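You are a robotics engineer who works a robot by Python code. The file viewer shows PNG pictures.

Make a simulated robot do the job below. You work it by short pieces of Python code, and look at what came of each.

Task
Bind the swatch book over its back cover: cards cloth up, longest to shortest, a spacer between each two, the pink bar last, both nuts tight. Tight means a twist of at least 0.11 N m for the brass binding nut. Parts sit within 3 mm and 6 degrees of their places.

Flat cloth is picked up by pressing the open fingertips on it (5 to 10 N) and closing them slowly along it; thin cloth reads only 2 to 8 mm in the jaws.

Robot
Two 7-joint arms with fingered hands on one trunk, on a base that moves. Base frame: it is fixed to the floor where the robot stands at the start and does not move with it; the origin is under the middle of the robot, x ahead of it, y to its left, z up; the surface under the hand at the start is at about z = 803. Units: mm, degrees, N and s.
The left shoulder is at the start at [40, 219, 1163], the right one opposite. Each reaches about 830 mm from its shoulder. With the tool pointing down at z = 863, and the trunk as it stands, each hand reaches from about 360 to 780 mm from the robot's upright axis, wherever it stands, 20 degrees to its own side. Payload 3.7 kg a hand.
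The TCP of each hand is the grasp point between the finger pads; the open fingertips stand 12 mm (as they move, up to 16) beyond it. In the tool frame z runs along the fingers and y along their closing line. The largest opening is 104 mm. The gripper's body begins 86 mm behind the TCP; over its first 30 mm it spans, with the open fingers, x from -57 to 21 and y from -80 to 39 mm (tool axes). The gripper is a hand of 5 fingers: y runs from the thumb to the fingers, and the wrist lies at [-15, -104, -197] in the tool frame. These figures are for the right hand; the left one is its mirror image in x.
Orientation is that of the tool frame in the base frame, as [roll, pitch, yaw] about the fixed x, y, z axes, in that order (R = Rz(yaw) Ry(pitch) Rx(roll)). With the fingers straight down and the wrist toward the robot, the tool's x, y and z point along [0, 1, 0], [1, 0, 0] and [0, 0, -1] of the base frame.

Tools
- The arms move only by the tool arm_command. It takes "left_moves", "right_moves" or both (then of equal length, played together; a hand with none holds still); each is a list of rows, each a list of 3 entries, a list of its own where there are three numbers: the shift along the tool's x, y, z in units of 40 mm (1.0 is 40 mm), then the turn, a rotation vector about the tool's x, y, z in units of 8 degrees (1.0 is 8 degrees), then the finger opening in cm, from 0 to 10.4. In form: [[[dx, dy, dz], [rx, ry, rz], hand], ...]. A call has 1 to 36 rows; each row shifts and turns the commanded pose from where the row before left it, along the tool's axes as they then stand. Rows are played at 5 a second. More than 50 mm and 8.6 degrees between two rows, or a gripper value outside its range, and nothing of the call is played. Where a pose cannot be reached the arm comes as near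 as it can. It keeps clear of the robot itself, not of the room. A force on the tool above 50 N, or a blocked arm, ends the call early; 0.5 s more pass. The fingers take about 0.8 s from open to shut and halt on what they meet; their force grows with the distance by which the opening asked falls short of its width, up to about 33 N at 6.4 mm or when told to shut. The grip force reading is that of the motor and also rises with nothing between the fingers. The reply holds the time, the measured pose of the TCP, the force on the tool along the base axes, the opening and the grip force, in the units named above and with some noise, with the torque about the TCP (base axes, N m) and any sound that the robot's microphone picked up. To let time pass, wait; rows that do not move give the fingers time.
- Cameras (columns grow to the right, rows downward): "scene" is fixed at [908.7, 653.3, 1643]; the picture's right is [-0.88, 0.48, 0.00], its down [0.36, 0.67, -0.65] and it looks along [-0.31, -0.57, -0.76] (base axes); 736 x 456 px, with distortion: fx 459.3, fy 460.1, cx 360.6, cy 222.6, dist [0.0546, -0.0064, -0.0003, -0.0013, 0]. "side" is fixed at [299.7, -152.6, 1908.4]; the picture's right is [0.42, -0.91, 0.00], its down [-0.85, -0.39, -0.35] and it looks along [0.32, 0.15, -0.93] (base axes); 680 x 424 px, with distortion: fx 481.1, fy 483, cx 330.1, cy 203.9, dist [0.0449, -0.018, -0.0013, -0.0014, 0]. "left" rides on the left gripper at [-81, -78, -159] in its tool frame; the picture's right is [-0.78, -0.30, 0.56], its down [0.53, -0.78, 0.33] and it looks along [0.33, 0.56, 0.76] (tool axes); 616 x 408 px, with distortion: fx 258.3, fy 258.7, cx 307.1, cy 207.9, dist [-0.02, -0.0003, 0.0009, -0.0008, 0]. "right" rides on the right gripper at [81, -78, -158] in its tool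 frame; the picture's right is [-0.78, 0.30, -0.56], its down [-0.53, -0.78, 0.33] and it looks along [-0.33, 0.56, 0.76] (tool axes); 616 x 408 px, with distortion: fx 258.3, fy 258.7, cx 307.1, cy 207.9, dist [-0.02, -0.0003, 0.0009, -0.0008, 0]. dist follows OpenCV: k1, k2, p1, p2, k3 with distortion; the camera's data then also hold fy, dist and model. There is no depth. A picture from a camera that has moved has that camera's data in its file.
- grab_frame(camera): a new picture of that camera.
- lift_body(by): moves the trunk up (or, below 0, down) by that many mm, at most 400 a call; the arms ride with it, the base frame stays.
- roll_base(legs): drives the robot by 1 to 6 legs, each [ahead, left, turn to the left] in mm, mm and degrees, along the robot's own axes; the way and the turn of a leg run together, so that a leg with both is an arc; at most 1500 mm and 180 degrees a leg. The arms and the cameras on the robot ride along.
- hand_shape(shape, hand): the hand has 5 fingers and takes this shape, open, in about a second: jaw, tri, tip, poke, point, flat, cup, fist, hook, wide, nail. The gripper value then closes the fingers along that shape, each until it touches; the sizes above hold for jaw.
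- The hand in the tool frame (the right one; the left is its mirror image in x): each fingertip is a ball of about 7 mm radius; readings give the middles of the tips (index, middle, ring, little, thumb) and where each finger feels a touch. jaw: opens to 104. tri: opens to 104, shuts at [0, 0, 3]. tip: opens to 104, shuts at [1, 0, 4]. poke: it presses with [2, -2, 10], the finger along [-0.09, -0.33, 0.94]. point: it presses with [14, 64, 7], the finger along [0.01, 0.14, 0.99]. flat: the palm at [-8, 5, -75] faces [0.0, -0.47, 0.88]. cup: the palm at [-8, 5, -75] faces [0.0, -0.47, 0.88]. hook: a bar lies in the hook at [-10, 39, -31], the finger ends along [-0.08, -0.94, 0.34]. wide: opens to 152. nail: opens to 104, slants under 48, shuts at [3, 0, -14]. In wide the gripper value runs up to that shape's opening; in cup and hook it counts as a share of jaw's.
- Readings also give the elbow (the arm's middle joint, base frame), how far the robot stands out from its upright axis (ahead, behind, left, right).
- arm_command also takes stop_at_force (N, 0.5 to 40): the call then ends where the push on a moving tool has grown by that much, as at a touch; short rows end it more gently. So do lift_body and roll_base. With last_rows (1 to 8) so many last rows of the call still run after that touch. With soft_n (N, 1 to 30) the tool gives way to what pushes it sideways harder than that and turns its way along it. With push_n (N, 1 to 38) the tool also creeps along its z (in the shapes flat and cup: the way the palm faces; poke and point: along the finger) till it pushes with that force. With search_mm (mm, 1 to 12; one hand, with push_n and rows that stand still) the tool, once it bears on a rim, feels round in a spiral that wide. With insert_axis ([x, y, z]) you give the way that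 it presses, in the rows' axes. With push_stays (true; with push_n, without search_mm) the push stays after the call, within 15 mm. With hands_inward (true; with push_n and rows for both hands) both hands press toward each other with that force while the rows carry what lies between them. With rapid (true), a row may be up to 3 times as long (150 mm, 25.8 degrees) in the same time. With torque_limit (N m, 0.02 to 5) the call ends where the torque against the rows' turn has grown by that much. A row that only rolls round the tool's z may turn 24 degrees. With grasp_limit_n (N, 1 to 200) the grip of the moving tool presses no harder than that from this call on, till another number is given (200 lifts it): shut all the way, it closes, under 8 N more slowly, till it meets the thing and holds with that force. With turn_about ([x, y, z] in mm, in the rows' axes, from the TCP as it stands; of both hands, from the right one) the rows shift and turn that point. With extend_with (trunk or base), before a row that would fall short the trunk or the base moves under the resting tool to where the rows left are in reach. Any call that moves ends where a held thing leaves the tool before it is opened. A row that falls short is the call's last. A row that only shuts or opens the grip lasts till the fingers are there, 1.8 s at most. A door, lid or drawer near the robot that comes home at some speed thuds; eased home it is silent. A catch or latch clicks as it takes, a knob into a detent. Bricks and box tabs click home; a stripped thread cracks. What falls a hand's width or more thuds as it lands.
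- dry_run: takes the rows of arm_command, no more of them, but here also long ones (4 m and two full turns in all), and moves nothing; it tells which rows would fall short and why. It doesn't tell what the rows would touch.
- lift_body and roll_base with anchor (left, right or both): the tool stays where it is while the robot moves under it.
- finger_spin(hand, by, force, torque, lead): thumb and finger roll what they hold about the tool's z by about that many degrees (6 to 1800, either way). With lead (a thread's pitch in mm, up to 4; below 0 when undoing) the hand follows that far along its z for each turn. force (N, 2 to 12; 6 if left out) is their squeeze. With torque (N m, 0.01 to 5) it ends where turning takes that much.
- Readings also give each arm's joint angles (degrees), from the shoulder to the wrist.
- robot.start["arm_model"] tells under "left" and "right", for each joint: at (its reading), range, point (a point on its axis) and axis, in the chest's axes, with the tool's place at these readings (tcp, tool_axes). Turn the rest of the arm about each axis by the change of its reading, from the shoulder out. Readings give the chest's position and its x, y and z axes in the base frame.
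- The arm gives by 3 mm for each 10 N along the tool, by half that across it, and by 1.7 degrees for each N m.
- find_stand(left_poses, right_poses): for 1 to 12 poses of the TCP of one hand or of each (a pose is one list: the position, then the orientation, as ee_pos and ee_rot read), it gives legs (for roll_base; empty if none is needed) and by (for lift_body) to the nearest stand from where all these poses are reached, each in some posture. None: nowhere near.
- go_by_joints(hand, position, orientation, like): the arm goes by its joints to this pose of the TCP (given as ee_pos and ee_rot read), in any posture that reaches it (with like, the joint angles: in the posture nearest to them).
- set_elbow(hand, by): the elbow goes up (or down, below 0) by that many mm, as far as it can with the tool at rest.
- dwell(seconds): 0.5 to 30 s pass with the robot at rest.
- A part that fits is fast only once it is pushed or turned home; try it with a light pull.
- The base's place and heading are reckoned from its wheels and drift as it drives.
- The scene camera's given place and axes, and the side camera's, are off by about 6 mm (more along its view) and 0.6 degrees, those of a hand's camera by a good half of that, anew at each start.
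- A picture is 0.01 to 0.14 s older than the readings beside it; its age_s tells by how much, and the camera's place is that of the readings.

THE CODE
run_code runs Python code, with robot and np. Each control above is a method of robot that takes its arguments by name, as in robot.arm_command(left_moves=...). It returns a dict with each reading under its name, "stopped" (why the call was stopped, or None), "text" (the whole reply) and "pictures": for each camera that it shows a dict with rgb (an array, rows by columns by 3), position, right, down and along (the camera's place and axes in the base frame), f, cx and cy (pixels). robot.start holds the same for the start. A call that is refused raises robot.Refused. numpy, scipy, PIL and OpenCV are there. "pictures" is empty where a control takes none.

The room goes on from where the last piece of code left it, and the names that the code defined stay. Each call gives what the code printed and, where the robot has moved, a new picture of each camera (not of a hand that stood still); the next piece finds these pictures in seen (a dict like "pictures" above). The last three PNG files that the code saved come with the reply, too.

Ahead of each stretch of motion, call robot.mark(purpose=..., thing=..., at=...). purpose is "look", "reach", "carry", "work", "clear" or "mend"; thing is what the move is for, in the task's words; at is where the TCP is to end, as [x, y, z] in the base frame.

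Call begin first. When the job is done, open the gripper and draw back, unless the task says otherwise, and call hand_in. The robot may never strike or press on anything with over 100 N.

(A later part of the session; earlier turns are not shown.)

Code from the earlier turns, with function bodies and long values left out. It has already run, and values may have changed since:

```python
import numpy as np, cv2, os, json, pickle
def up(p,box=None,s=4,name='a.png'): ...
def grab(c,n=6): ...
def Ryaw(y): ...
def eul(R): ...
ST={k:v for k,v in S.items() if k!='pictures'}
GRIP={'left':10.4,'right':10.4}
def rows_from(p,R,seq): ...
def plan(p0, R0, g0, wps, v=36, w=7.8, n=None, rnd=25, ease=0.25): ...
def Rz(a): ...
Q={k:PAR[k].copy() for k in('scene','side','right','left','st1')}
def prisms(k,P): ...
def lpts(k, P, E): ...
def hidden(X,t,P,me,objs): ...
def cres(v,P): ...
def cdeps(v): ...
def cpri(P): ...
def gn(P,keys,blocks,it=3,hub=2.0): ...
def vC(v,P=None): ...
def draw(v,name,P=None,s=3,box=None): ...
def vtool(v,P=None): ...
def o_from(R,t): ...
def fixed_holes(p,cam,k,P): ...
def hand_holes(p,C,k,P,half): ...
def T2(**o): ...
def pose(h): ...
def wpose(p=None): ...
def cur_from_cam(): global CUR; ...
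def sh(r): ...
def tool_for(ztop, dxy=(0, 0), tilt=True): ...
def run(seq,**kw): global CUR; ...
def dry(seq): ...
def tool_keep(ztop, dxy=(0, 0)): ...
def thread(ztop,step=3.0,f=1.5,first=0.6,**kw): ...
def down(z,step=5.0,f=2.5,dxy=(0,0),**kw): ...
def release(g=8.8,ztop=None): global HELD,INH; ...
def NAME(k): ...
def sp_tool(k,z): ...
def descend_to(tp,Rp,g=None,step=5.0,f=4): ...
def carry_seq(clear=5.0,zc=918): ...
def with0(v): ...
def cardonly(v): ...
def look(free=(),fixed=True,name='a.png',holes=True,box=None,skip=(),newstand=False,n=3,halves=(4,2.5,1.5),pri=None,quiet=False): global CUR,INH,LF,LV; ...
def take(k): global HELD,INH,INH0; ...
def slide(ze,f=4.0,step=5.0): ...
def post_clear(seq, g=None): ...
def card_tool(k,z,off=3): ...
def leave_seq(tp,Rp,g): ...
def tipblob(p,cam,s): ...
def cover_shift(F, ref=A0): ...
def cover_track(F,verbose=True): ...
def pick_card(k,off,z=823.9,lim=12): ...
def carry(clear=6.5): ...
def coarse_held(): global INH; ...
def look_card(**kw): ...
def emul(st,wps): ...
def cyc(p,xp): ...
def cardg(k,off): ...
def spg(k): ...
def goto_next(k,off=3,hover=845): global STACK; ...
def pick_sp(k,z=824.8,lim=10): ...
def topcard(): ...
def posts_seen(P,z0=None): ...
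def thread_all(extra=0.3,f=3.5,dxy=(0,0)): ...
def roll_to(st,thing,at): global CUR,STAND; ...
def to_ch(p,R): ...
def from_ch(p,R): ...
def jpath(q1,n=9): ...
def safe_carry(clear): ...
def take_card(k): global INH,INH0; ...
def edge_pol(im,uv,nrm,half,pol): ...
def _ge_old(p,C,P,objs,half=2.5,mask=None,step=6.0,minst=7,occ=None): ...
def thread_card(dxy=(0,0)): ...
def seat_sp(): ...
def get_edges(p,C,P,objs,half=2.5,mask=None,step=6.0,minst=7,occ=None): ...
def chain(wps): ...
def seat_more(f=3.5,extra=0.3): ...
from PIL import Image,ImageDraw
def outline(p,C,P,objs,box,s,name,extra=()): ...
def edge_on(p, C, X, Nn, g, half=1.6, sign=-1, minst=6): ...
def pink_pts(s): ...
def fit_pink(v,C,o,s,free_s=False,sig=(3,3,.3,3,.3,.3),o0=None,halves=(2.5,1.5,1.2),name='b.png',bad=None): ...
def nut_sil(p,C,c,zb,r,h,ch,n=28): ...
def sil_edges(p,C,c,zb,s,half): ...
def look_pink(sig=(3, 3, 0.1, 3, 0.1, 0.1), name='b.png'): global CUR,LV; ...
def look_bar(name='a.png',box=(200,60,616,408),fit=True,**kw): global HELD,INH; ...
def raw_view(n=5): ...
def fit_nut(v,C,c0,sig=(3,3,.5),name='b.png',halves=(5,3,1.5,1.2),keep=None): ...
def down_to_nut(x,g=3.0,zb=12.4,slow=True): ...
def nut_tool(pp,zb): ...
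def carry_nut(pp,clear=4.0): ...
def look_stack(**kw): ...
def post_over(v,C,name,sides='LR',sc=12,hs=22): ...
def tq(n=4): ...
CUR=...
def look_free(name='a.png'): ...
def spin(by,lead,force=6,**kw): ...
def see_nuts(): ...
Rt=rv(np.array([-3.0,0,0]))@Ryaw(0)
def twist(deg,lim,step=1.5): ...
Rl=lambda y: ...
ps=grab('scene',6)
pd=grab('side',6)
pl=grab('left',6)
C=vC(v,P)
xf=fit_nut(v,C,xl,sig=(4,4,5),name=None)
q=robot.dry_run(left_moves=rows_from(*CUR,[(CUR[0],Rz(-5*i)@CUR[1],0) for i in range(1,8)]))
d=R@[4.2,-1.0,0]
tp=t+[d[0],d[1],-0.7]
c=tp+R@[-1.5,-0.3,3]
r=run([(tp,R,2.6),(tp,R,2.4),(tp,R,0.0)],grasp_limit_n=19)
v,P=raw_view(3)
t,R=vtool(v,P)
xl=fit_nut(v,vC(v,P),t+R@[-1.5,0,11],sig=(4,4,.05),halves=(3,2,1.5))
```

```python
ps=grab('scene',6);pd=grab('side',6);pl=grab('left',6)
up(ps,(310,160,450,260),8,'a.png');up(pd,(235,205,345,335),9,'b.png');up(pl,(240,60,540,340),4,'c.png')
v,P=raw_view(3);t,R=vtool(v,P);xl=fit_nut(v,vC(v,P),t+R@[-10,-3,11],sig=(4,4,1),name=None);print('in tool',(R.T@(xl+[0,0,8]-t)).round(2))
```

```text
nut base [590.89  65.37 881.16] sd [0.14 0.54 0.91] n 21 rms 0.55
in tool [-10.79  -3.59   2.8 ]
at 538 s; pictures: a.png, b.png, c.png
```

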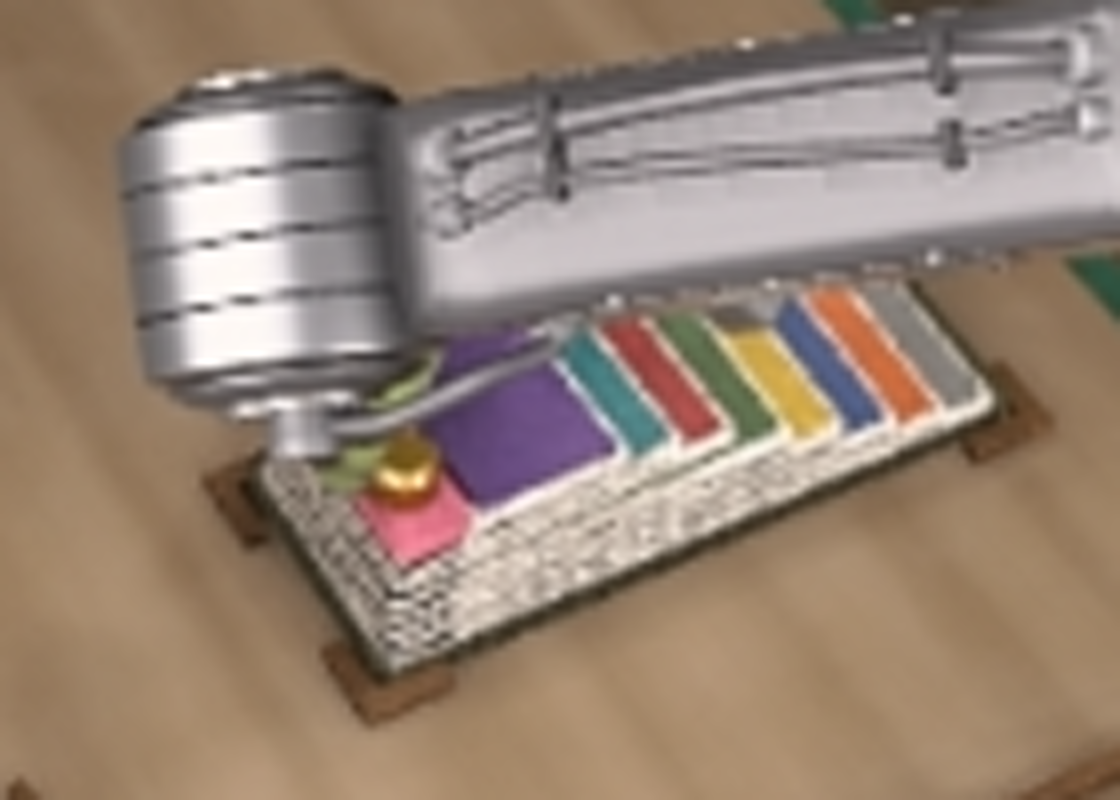

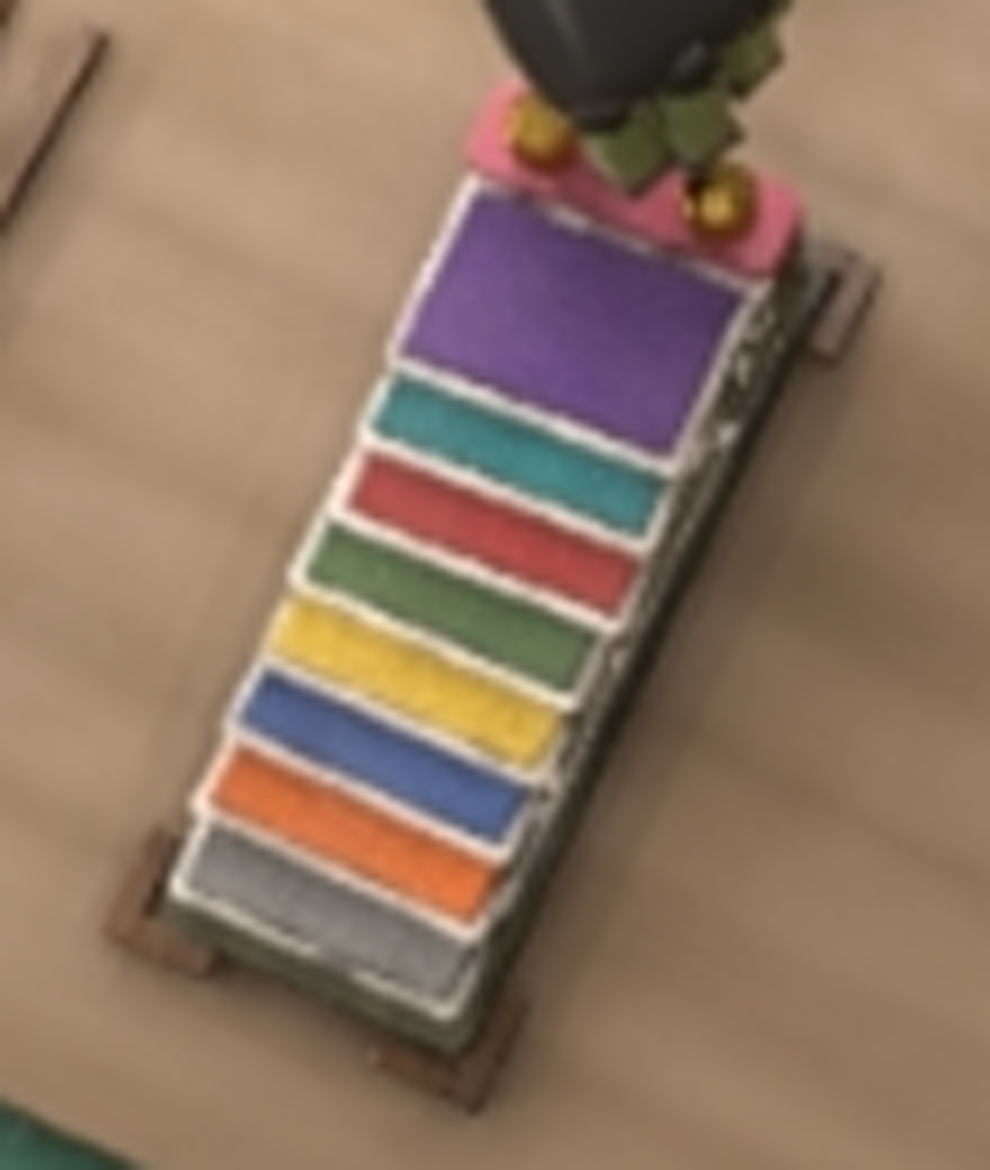

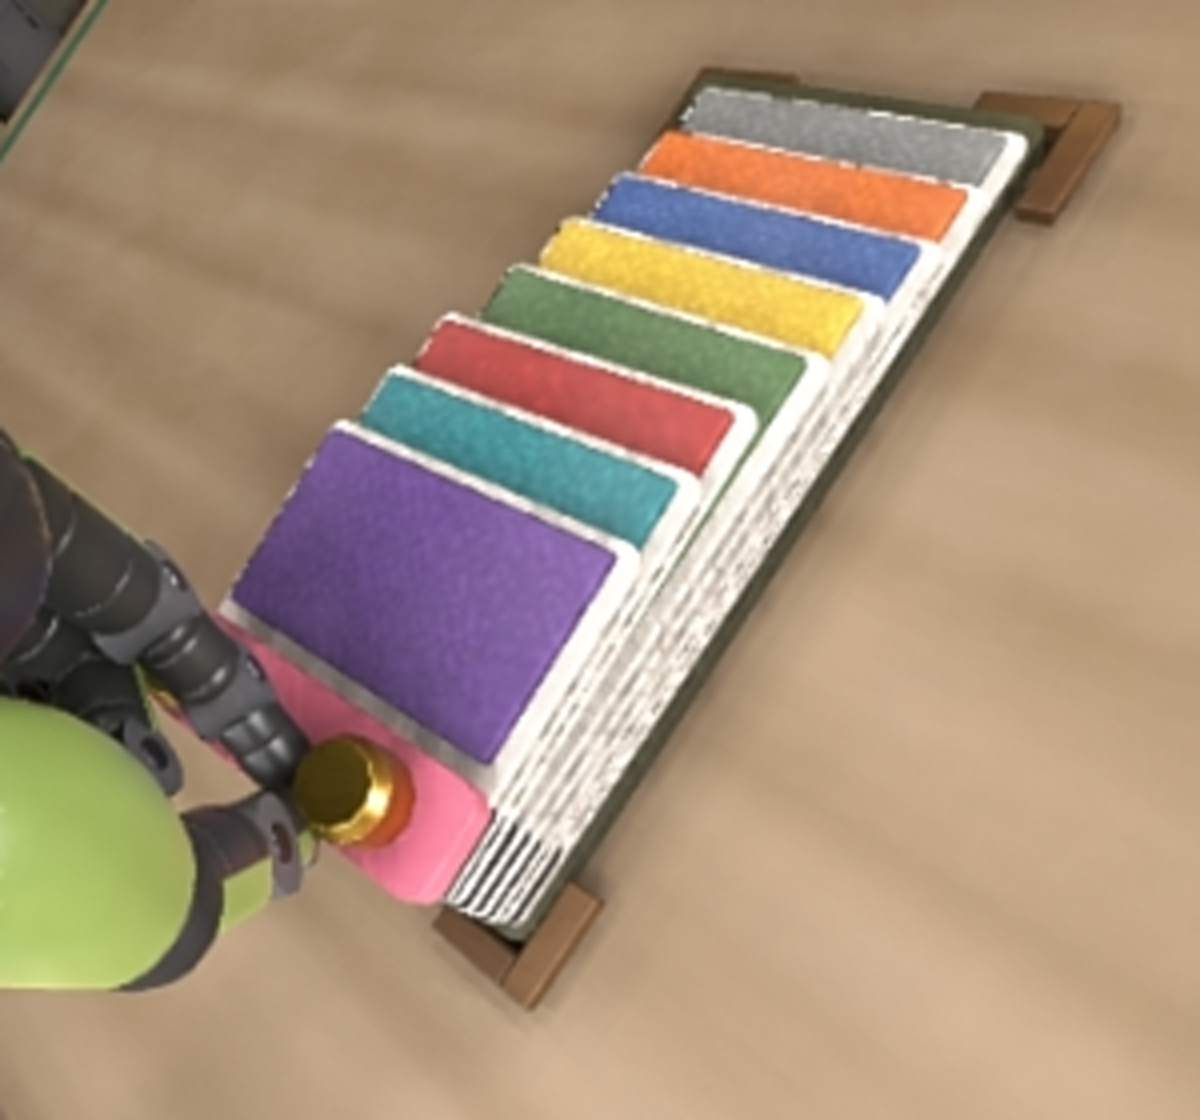

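```python
print(ST['clock'],ST['left_ee_pos'],ST['left_ee_rot'],CUR[0].round(1),eul(CUR[1]).round(1),GRIP)
print(prisms('cover',Q),Q['o_cover'].round(2))
t,R=CUR
for xx,yaw in ((422,-5),(425,-10),(428,-14),(435,-14)):
    w=[(t+[0,0,24],R),([500,42,912],yaw),([xx,33,868],yaw),([xx,33,826],yaw),([xx,40,826],yaw),([xx,40,900],yaw),([591,58,915],0),([591,58,892],Rt),([591,58,892],Rz(-30)@Rt)]
    print(xx,yaw,chain(w)[:220])
pd=grab('side',8);ps=grab('scene',8)
def two(pd,ps,name):
    W=Image.new('RGB',(1430,605));W.paste(Image.fromarray(pd['rgb']).crop((240,280,305,335)).resize((715,605),Image.BICUBIC),(0,0));W.paste(Image.fromarray(ps['rgb']).crop((395,180,460,235)).resize((715,605),Image.BICUBIC),(715,0));W.save(name)
two(pd,ps,'a.png')
```

```text
538.0 [595.9, 60.2, 892.5] [177.2, -0.1, -28.3] [596.2  55.3 892. ] [177.3   0.1 -28. ] {'left': 0.0, 'right': 10.4}
[(np.float64(-205.54249731972268), np.float64(14.24917098839302), np.float64(42.86989205779195), np.float64(-5.0), 0)] [590.85  34.55 818.47  -0.06  -0.     0.  ]
422 -5 left hand would fall short: row 6 (row 6: joint 2 at its end (1 is at the shoulder); short by 13.0 mm and 0.0 degrees; another posture of the arm reaches the last pose; with extend_with the robot looks for a place from w
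425 -10 every row is in reach
428 -14 every row is in reach
435 -14 every row is in reach
at 538 s; pictures: scene, side, a.png
```

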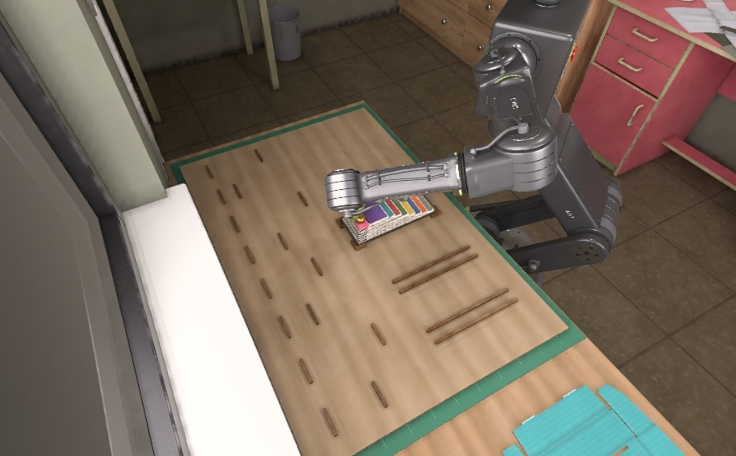

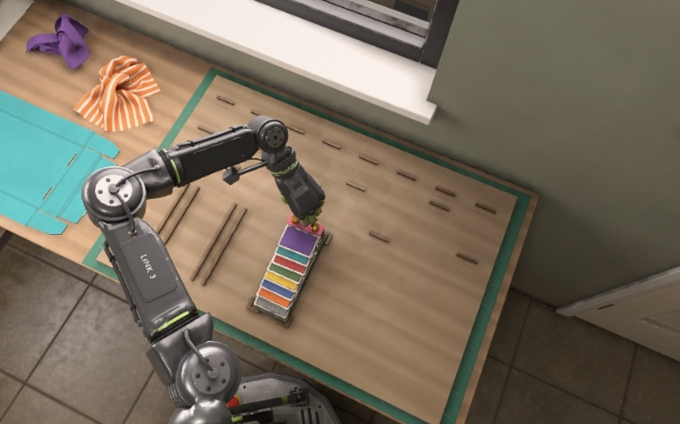

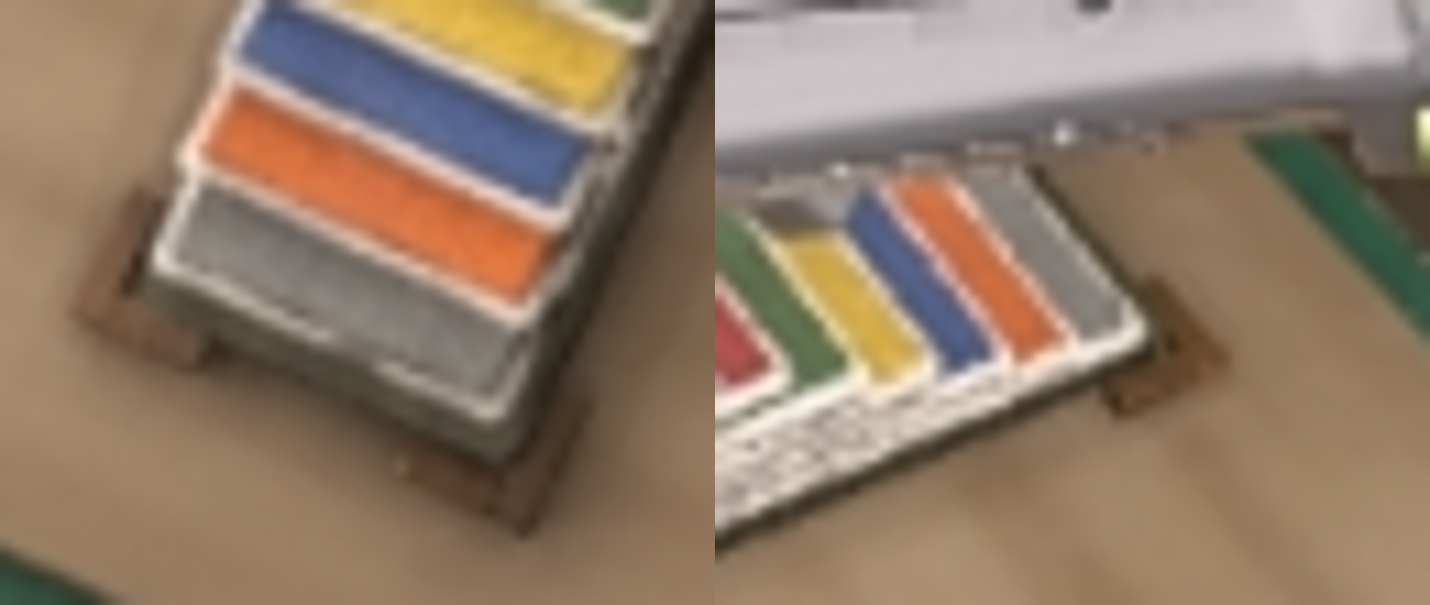

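```python
ps=grab('scene',6);pd=grab('side',6);pl=grab('left',4)
up(ps,(310,150,470,270),8,'a.png');up(pd,(225,195,355,345),8,'b.png');up(pl,None,2,'c.png')
r=pl['reply'];print({k:r[k] for k in r if k.startswith('left') or k in('clock',)})
```

```text
{}
at 538 s; pictures: a.png, b.png, c.png
```

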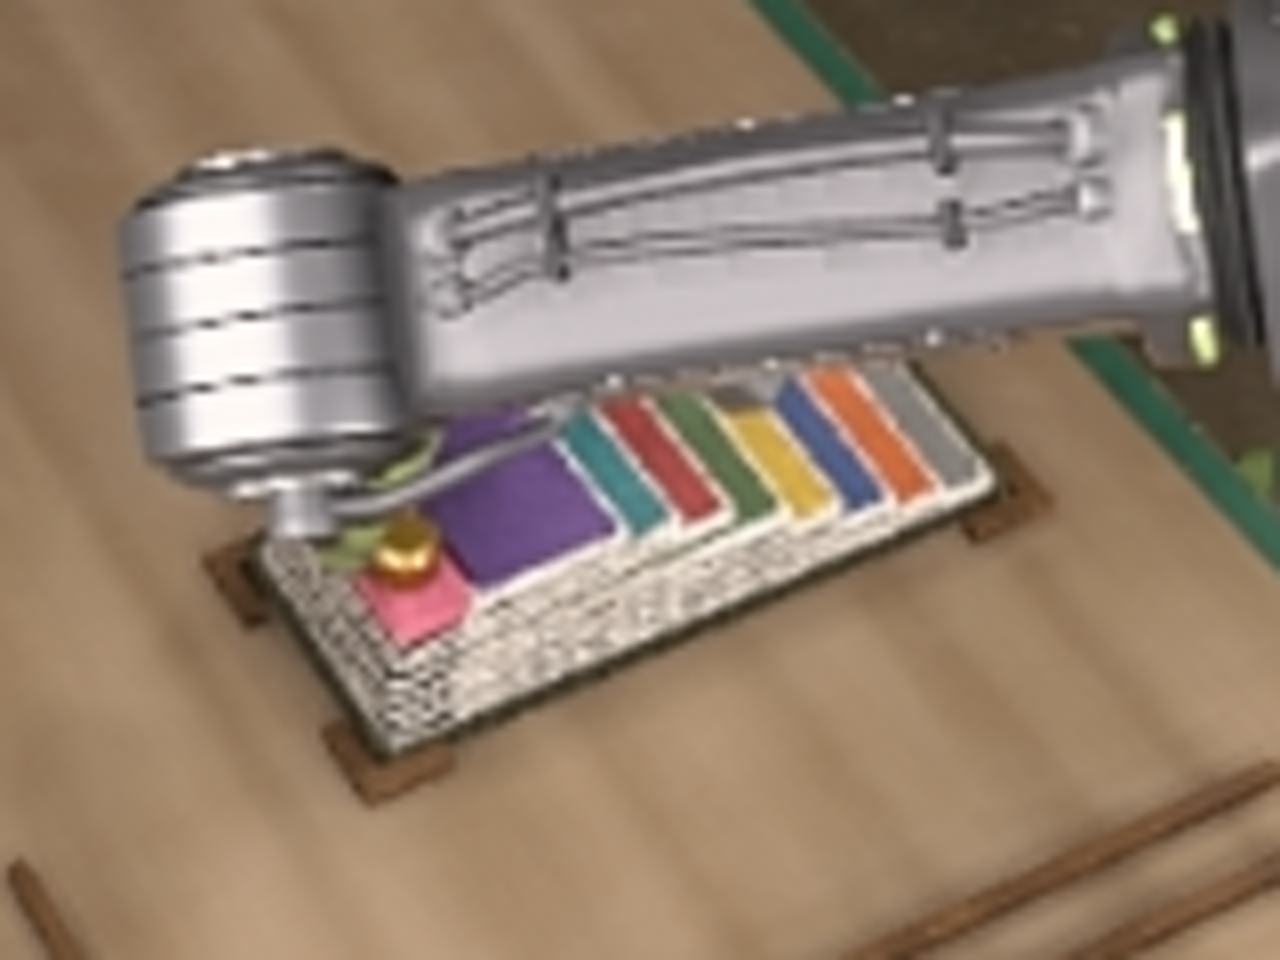

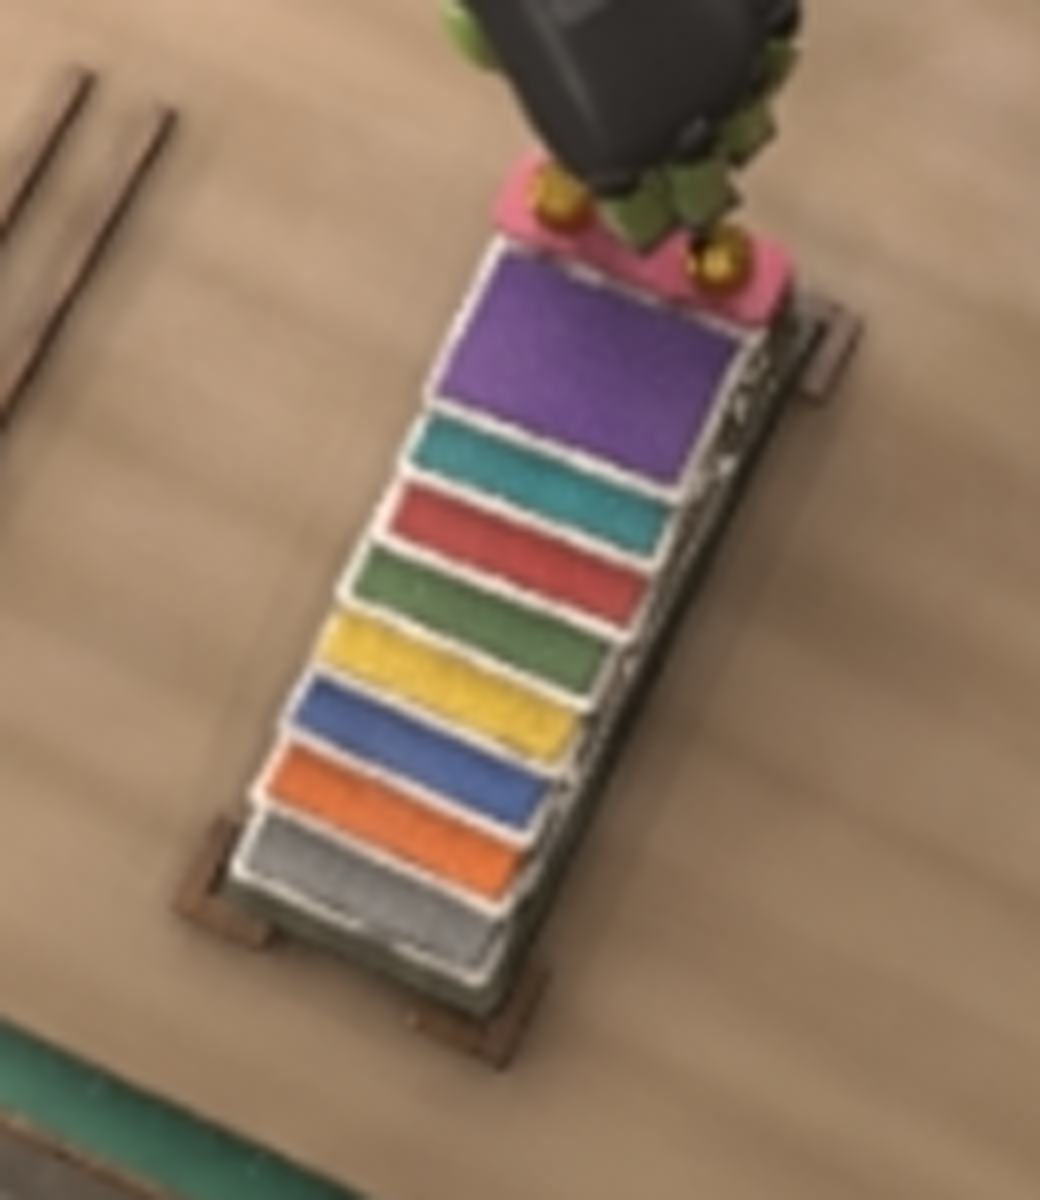

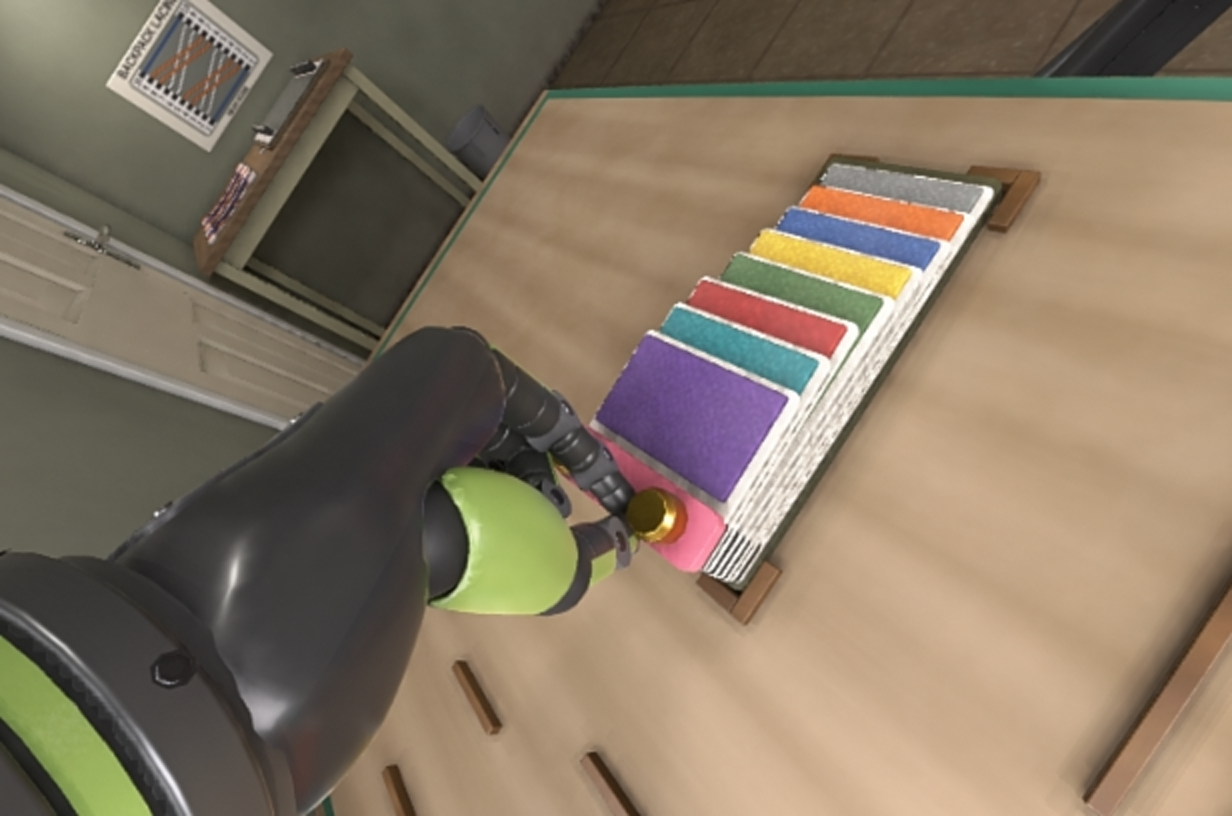

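```python
t,R=CUR
robot.mark(purpose='mend',thing='back cover (tail back into its corner stops)',at=[428,33,862])
ex=R[:,0]
seq=[(t+ex*1.5+[0,0,0.5],R,0.0),(t+ex*3+[0,0,2.5],R,0.0),(t+ex*4+[0,0,7],R,0.0),(t+ex*4+[0,0,15],R,0.0)]
seq+=plan(seq[-1][0],R,0.0,[(t+[0,-3,40],R,1.0),((470,34,925),Ryaw(-14),10.0),((428,33,885),Ryaw(-12),10.4),((428,33,862),Ryaw(-12),10.4)],v=30,rnd=20)
print(len(seq),robot.dry_run(left_moves=rows_from(*CUR,seq))['text'].split('left fingertips')[0])
r=run(seq,grasp_limit_n=5)
print(r['text'])
ps=grab('scene',6);pd=grab('side',6);pl=grab('left',4)
up(ps,(310,150,470,270),8,'a.png');up(pd,(225,195,355,345),8,'b.png');up(pl,None,2,'c.png')
```

```text
14 every row is in reach

t 539.3 stopped: stopped in row 4 (left hand): the held thing left the tool; the commanded pose is now the measured one | read [598.9, 59.5, 895.5] [177.2, 0.0, -28.3] F [1.2, -2.0, 0.7] T [-0.03, 0.02, 0.02] w 0.2 gf 6.5 q [63.0, 115.5, -80.6, 93.8, 142.0, -75.1, -96.9]
   {'left_fingertips': [[-0.4, 5.6, 4.0], [9.8, -4.4, -48.1], [25.0, -6.6, -56.0], [36.3, -8.0, -63.2], [2.2, -4.8, 3.4]], 'stopped in row 4 (left hand)': 'the held thing left the tool; the commanded pose is now the measured one'}
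clock: 539.3
left_ee_pos: [598.9, 59.5, 895.5]
left_ee_rot: [177.2, 0.0, -28.3]
left_force: [1.2, -2.0, 0.7]
left_ft_torque: [-0.03, 0.02, 0.02]
left_grip_width: 0.2
left_finger_force: 6.5
left_shape: tip
left_fingertips: [[-0.4, 5.6, 4.0], [9.8, -4.4, -48.1], [25.0, -6.6, -56.0], [36.3, -8.0, -63.2], [2.2, -4.8, 3.4]]
left_joint angles: [63.0, 115.5, -80.6, 93.8, 142.0, -75.1, -96.9]
left_elbow: [416.5, 291.0, 1161.5]
right_ee_pos: [130.4, -552.5, 1044.0]
right_ee_rot: [-180.0, 0.0, 34.8]
right_force: [-0.6, 0.3, 0.1]
right_ft_torque: [0.0, 0.01, -0.01]
right_grip_width: 103.6
right_finger_force: 0.0
right_shape: jaw
right_fingertips: [[5.8, 58.0, 2.4], [-11.7, 58.4, 3.7], [-27.7, 58.6, 0.0], [-43.1, 56.7, -19.2], [0.0, -58.6, 2.1]]
right_joint angles: [77.7, 46.9, -45.9, 119.2, -116.4, 107.6, -124.7]
right_elbow: [-180.0, -527.6, 1074.2]
left joints allow a turn about the tool's z of: [110.0, -100.0]
trunk travel left (down, up): [-345.0, 127.0]
robot x, y, heading: [31.8, -61.0, -54.9]
stands out: [537.0, 377.0, 703.0, 516.0]
chest position: [34.2, -56.5, 1107.0]
chest axes: [[0.5727, -0.8198, -0.0005], [0.8198, 0.5727, -0.0012], [0.0013, 0.0003, 1.0]]
stopped in row 4 (left hand): the held thing left the tool; the commanded pose is now the measured one
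at 539 s; pictures: scene, left, side, a.png, b.png, c.png
```

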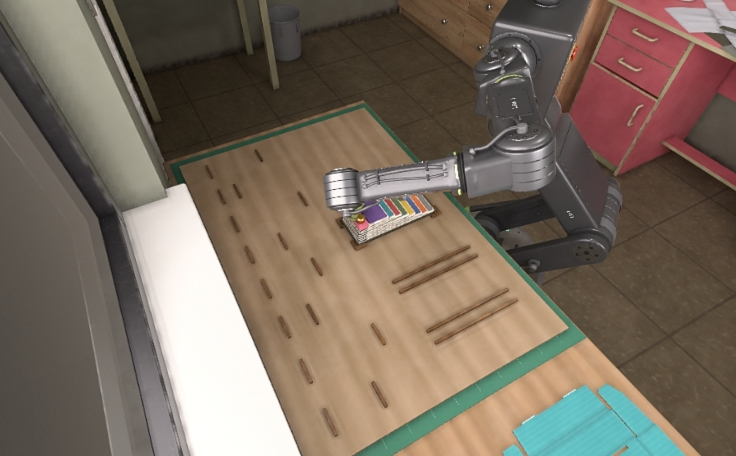

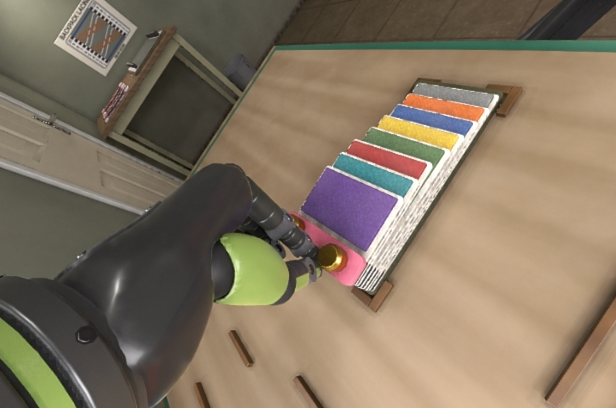

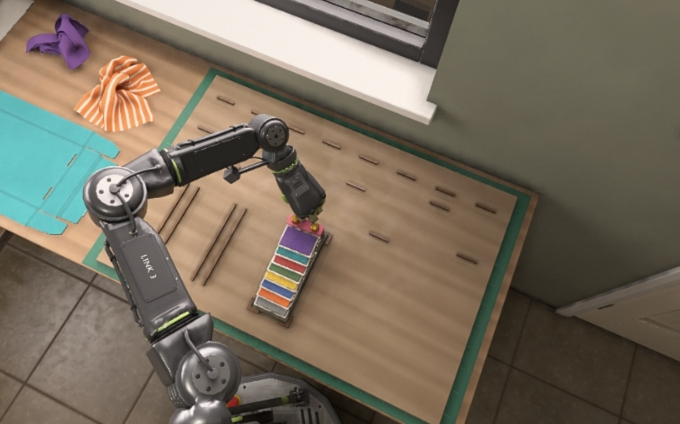

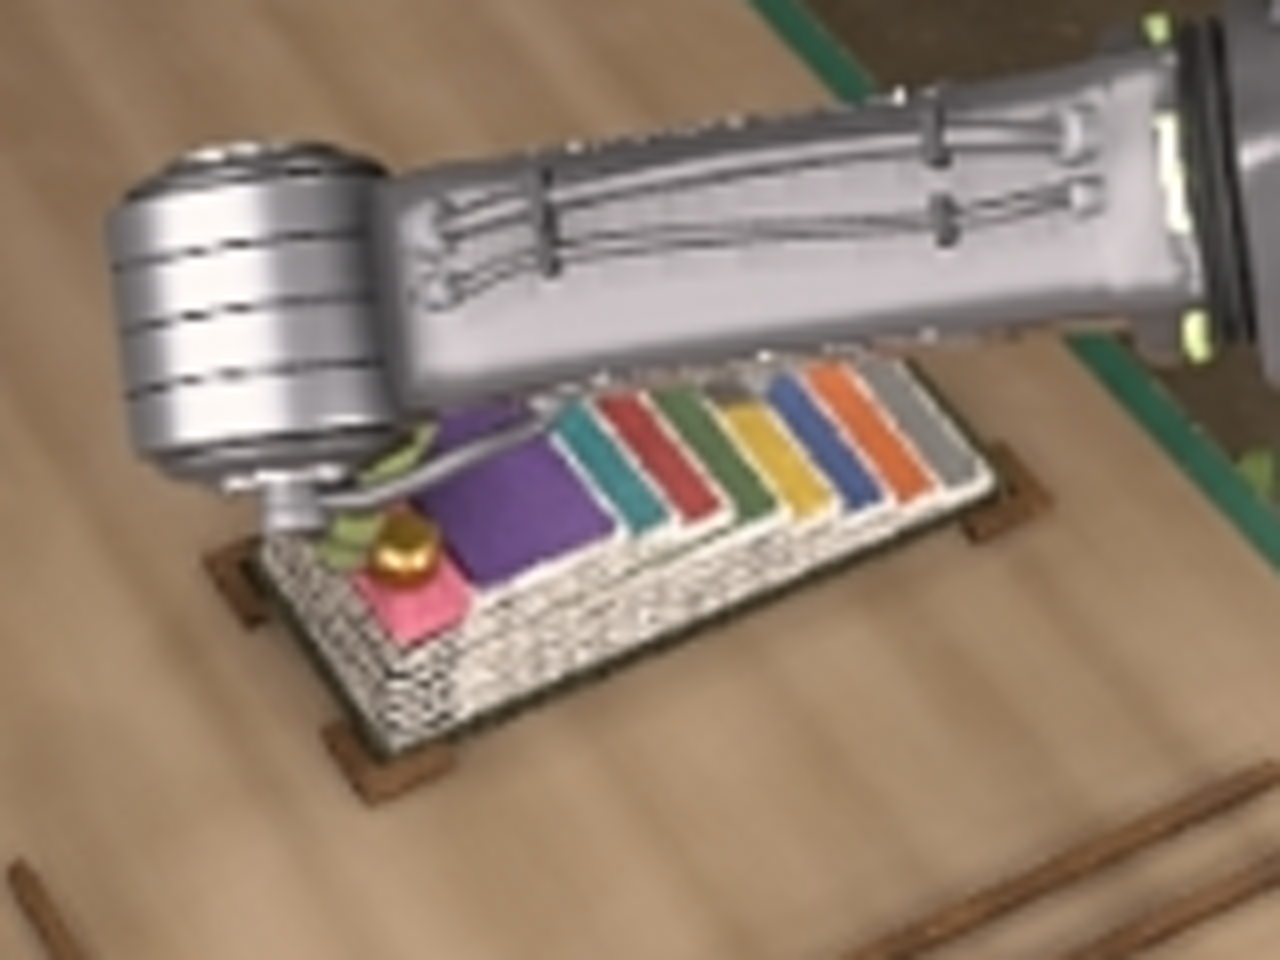

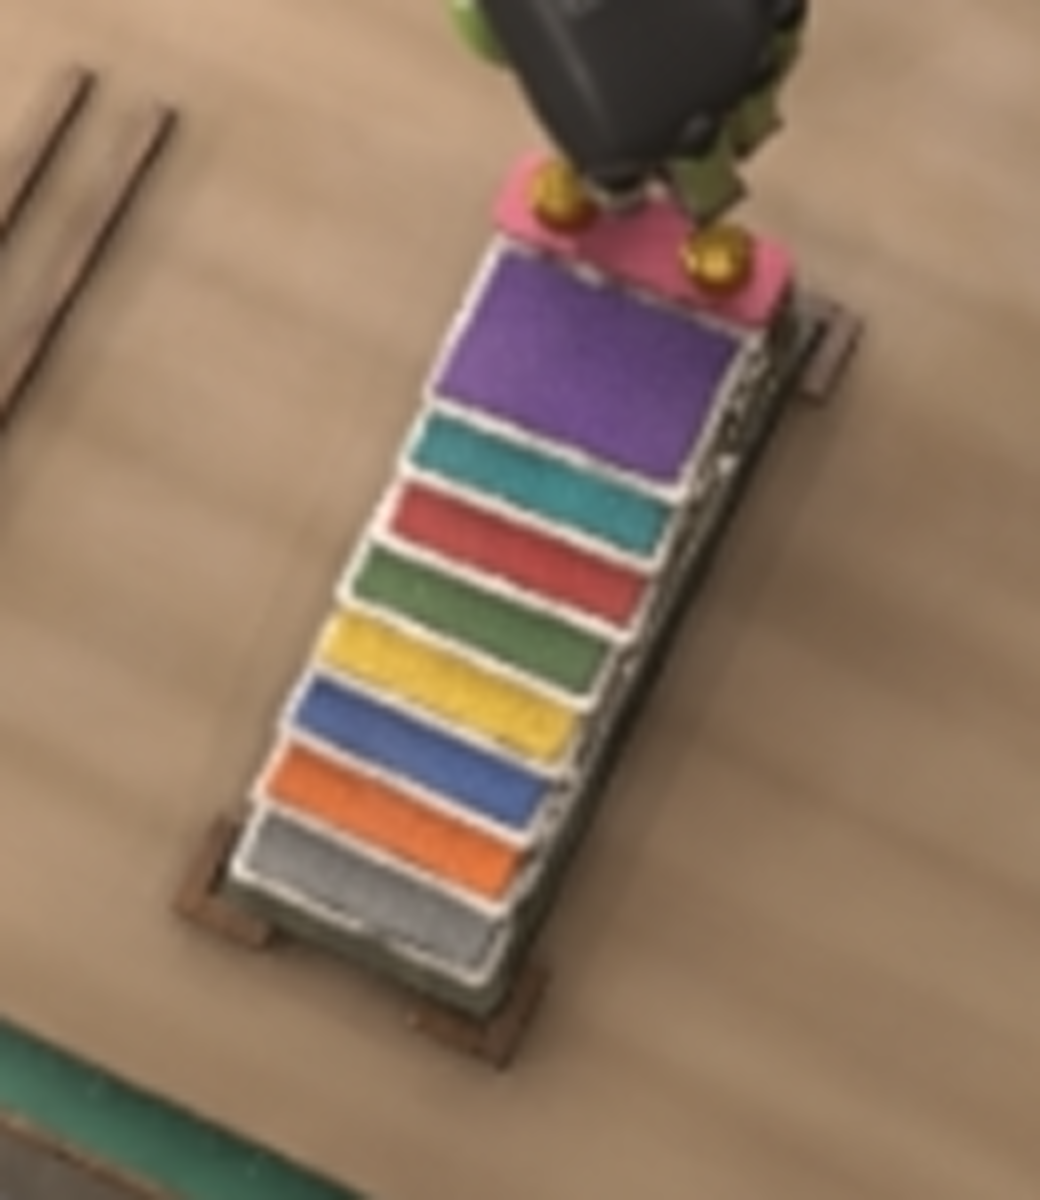

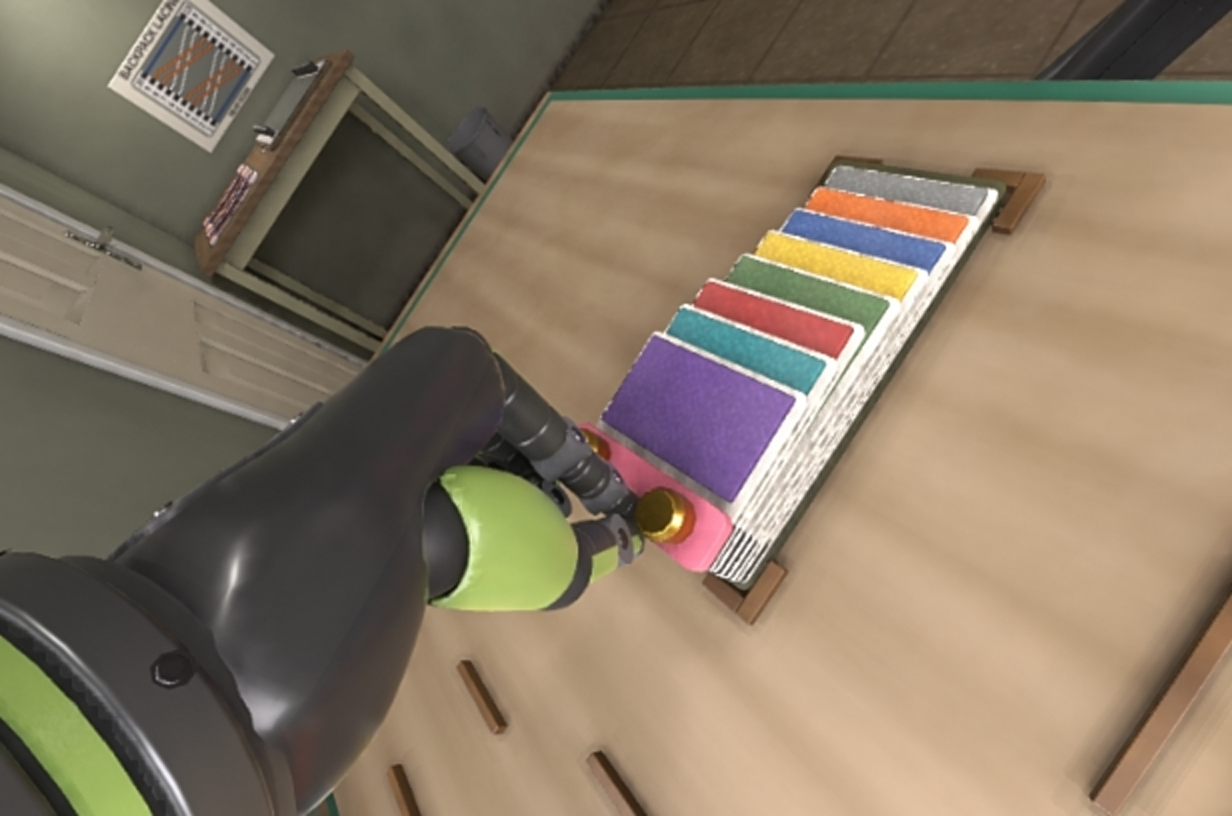

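```python
t,R=CUR;print(t)
seq=plan(t,R,0.0,[(t+[1,-1,18],R,0.2),(t+[-5,-3,38],R,1.5),((470,34,925),Ryaw(-14),10.0),((428,33,885),Ryaw(-12),10.4),((428,33,862),Ryaw(-12),10.4)],v=30,rnd=20)
print(len(seq),robot.dry_run(left_moves=rows_from(*CUR,seq))['text'].split('left fingertips')[0])
r=run(seq)
ps=grab('scene',6);pd=grab('side',6);pl=grab('left',4)
up(ps,(310,150,470,270),8,'a.png');up(pd,(225,195,355,345),8,'b.png');up(pl,None,2,'c.png')
```

```text
[599.72331185  55.99003252 894.25609693]
10 every row is in reach

t 541.7 stopped: None | read [426.6, 36.9, 863.0] [179.9, 0.0, -12.1] F [-0.4, 0.4, -1.0] T [-0.02, -0.03, 0.02] w 98.2 gf 0.0 q [62.4, 139.5, -94.6, 138.7, 129.7, -41.0, -76.4]
   {'left_fingertips': [[0.8, 58.4, 2.7], [8.9, -4.2, -47.4], [25.0, -6.6, -56.0], [35.6, -7.9, -62.1], [0.4, -60.2, 0.6]]}
at 542 s; pictures: scene, left, side, a.png, b.png, c.png
```

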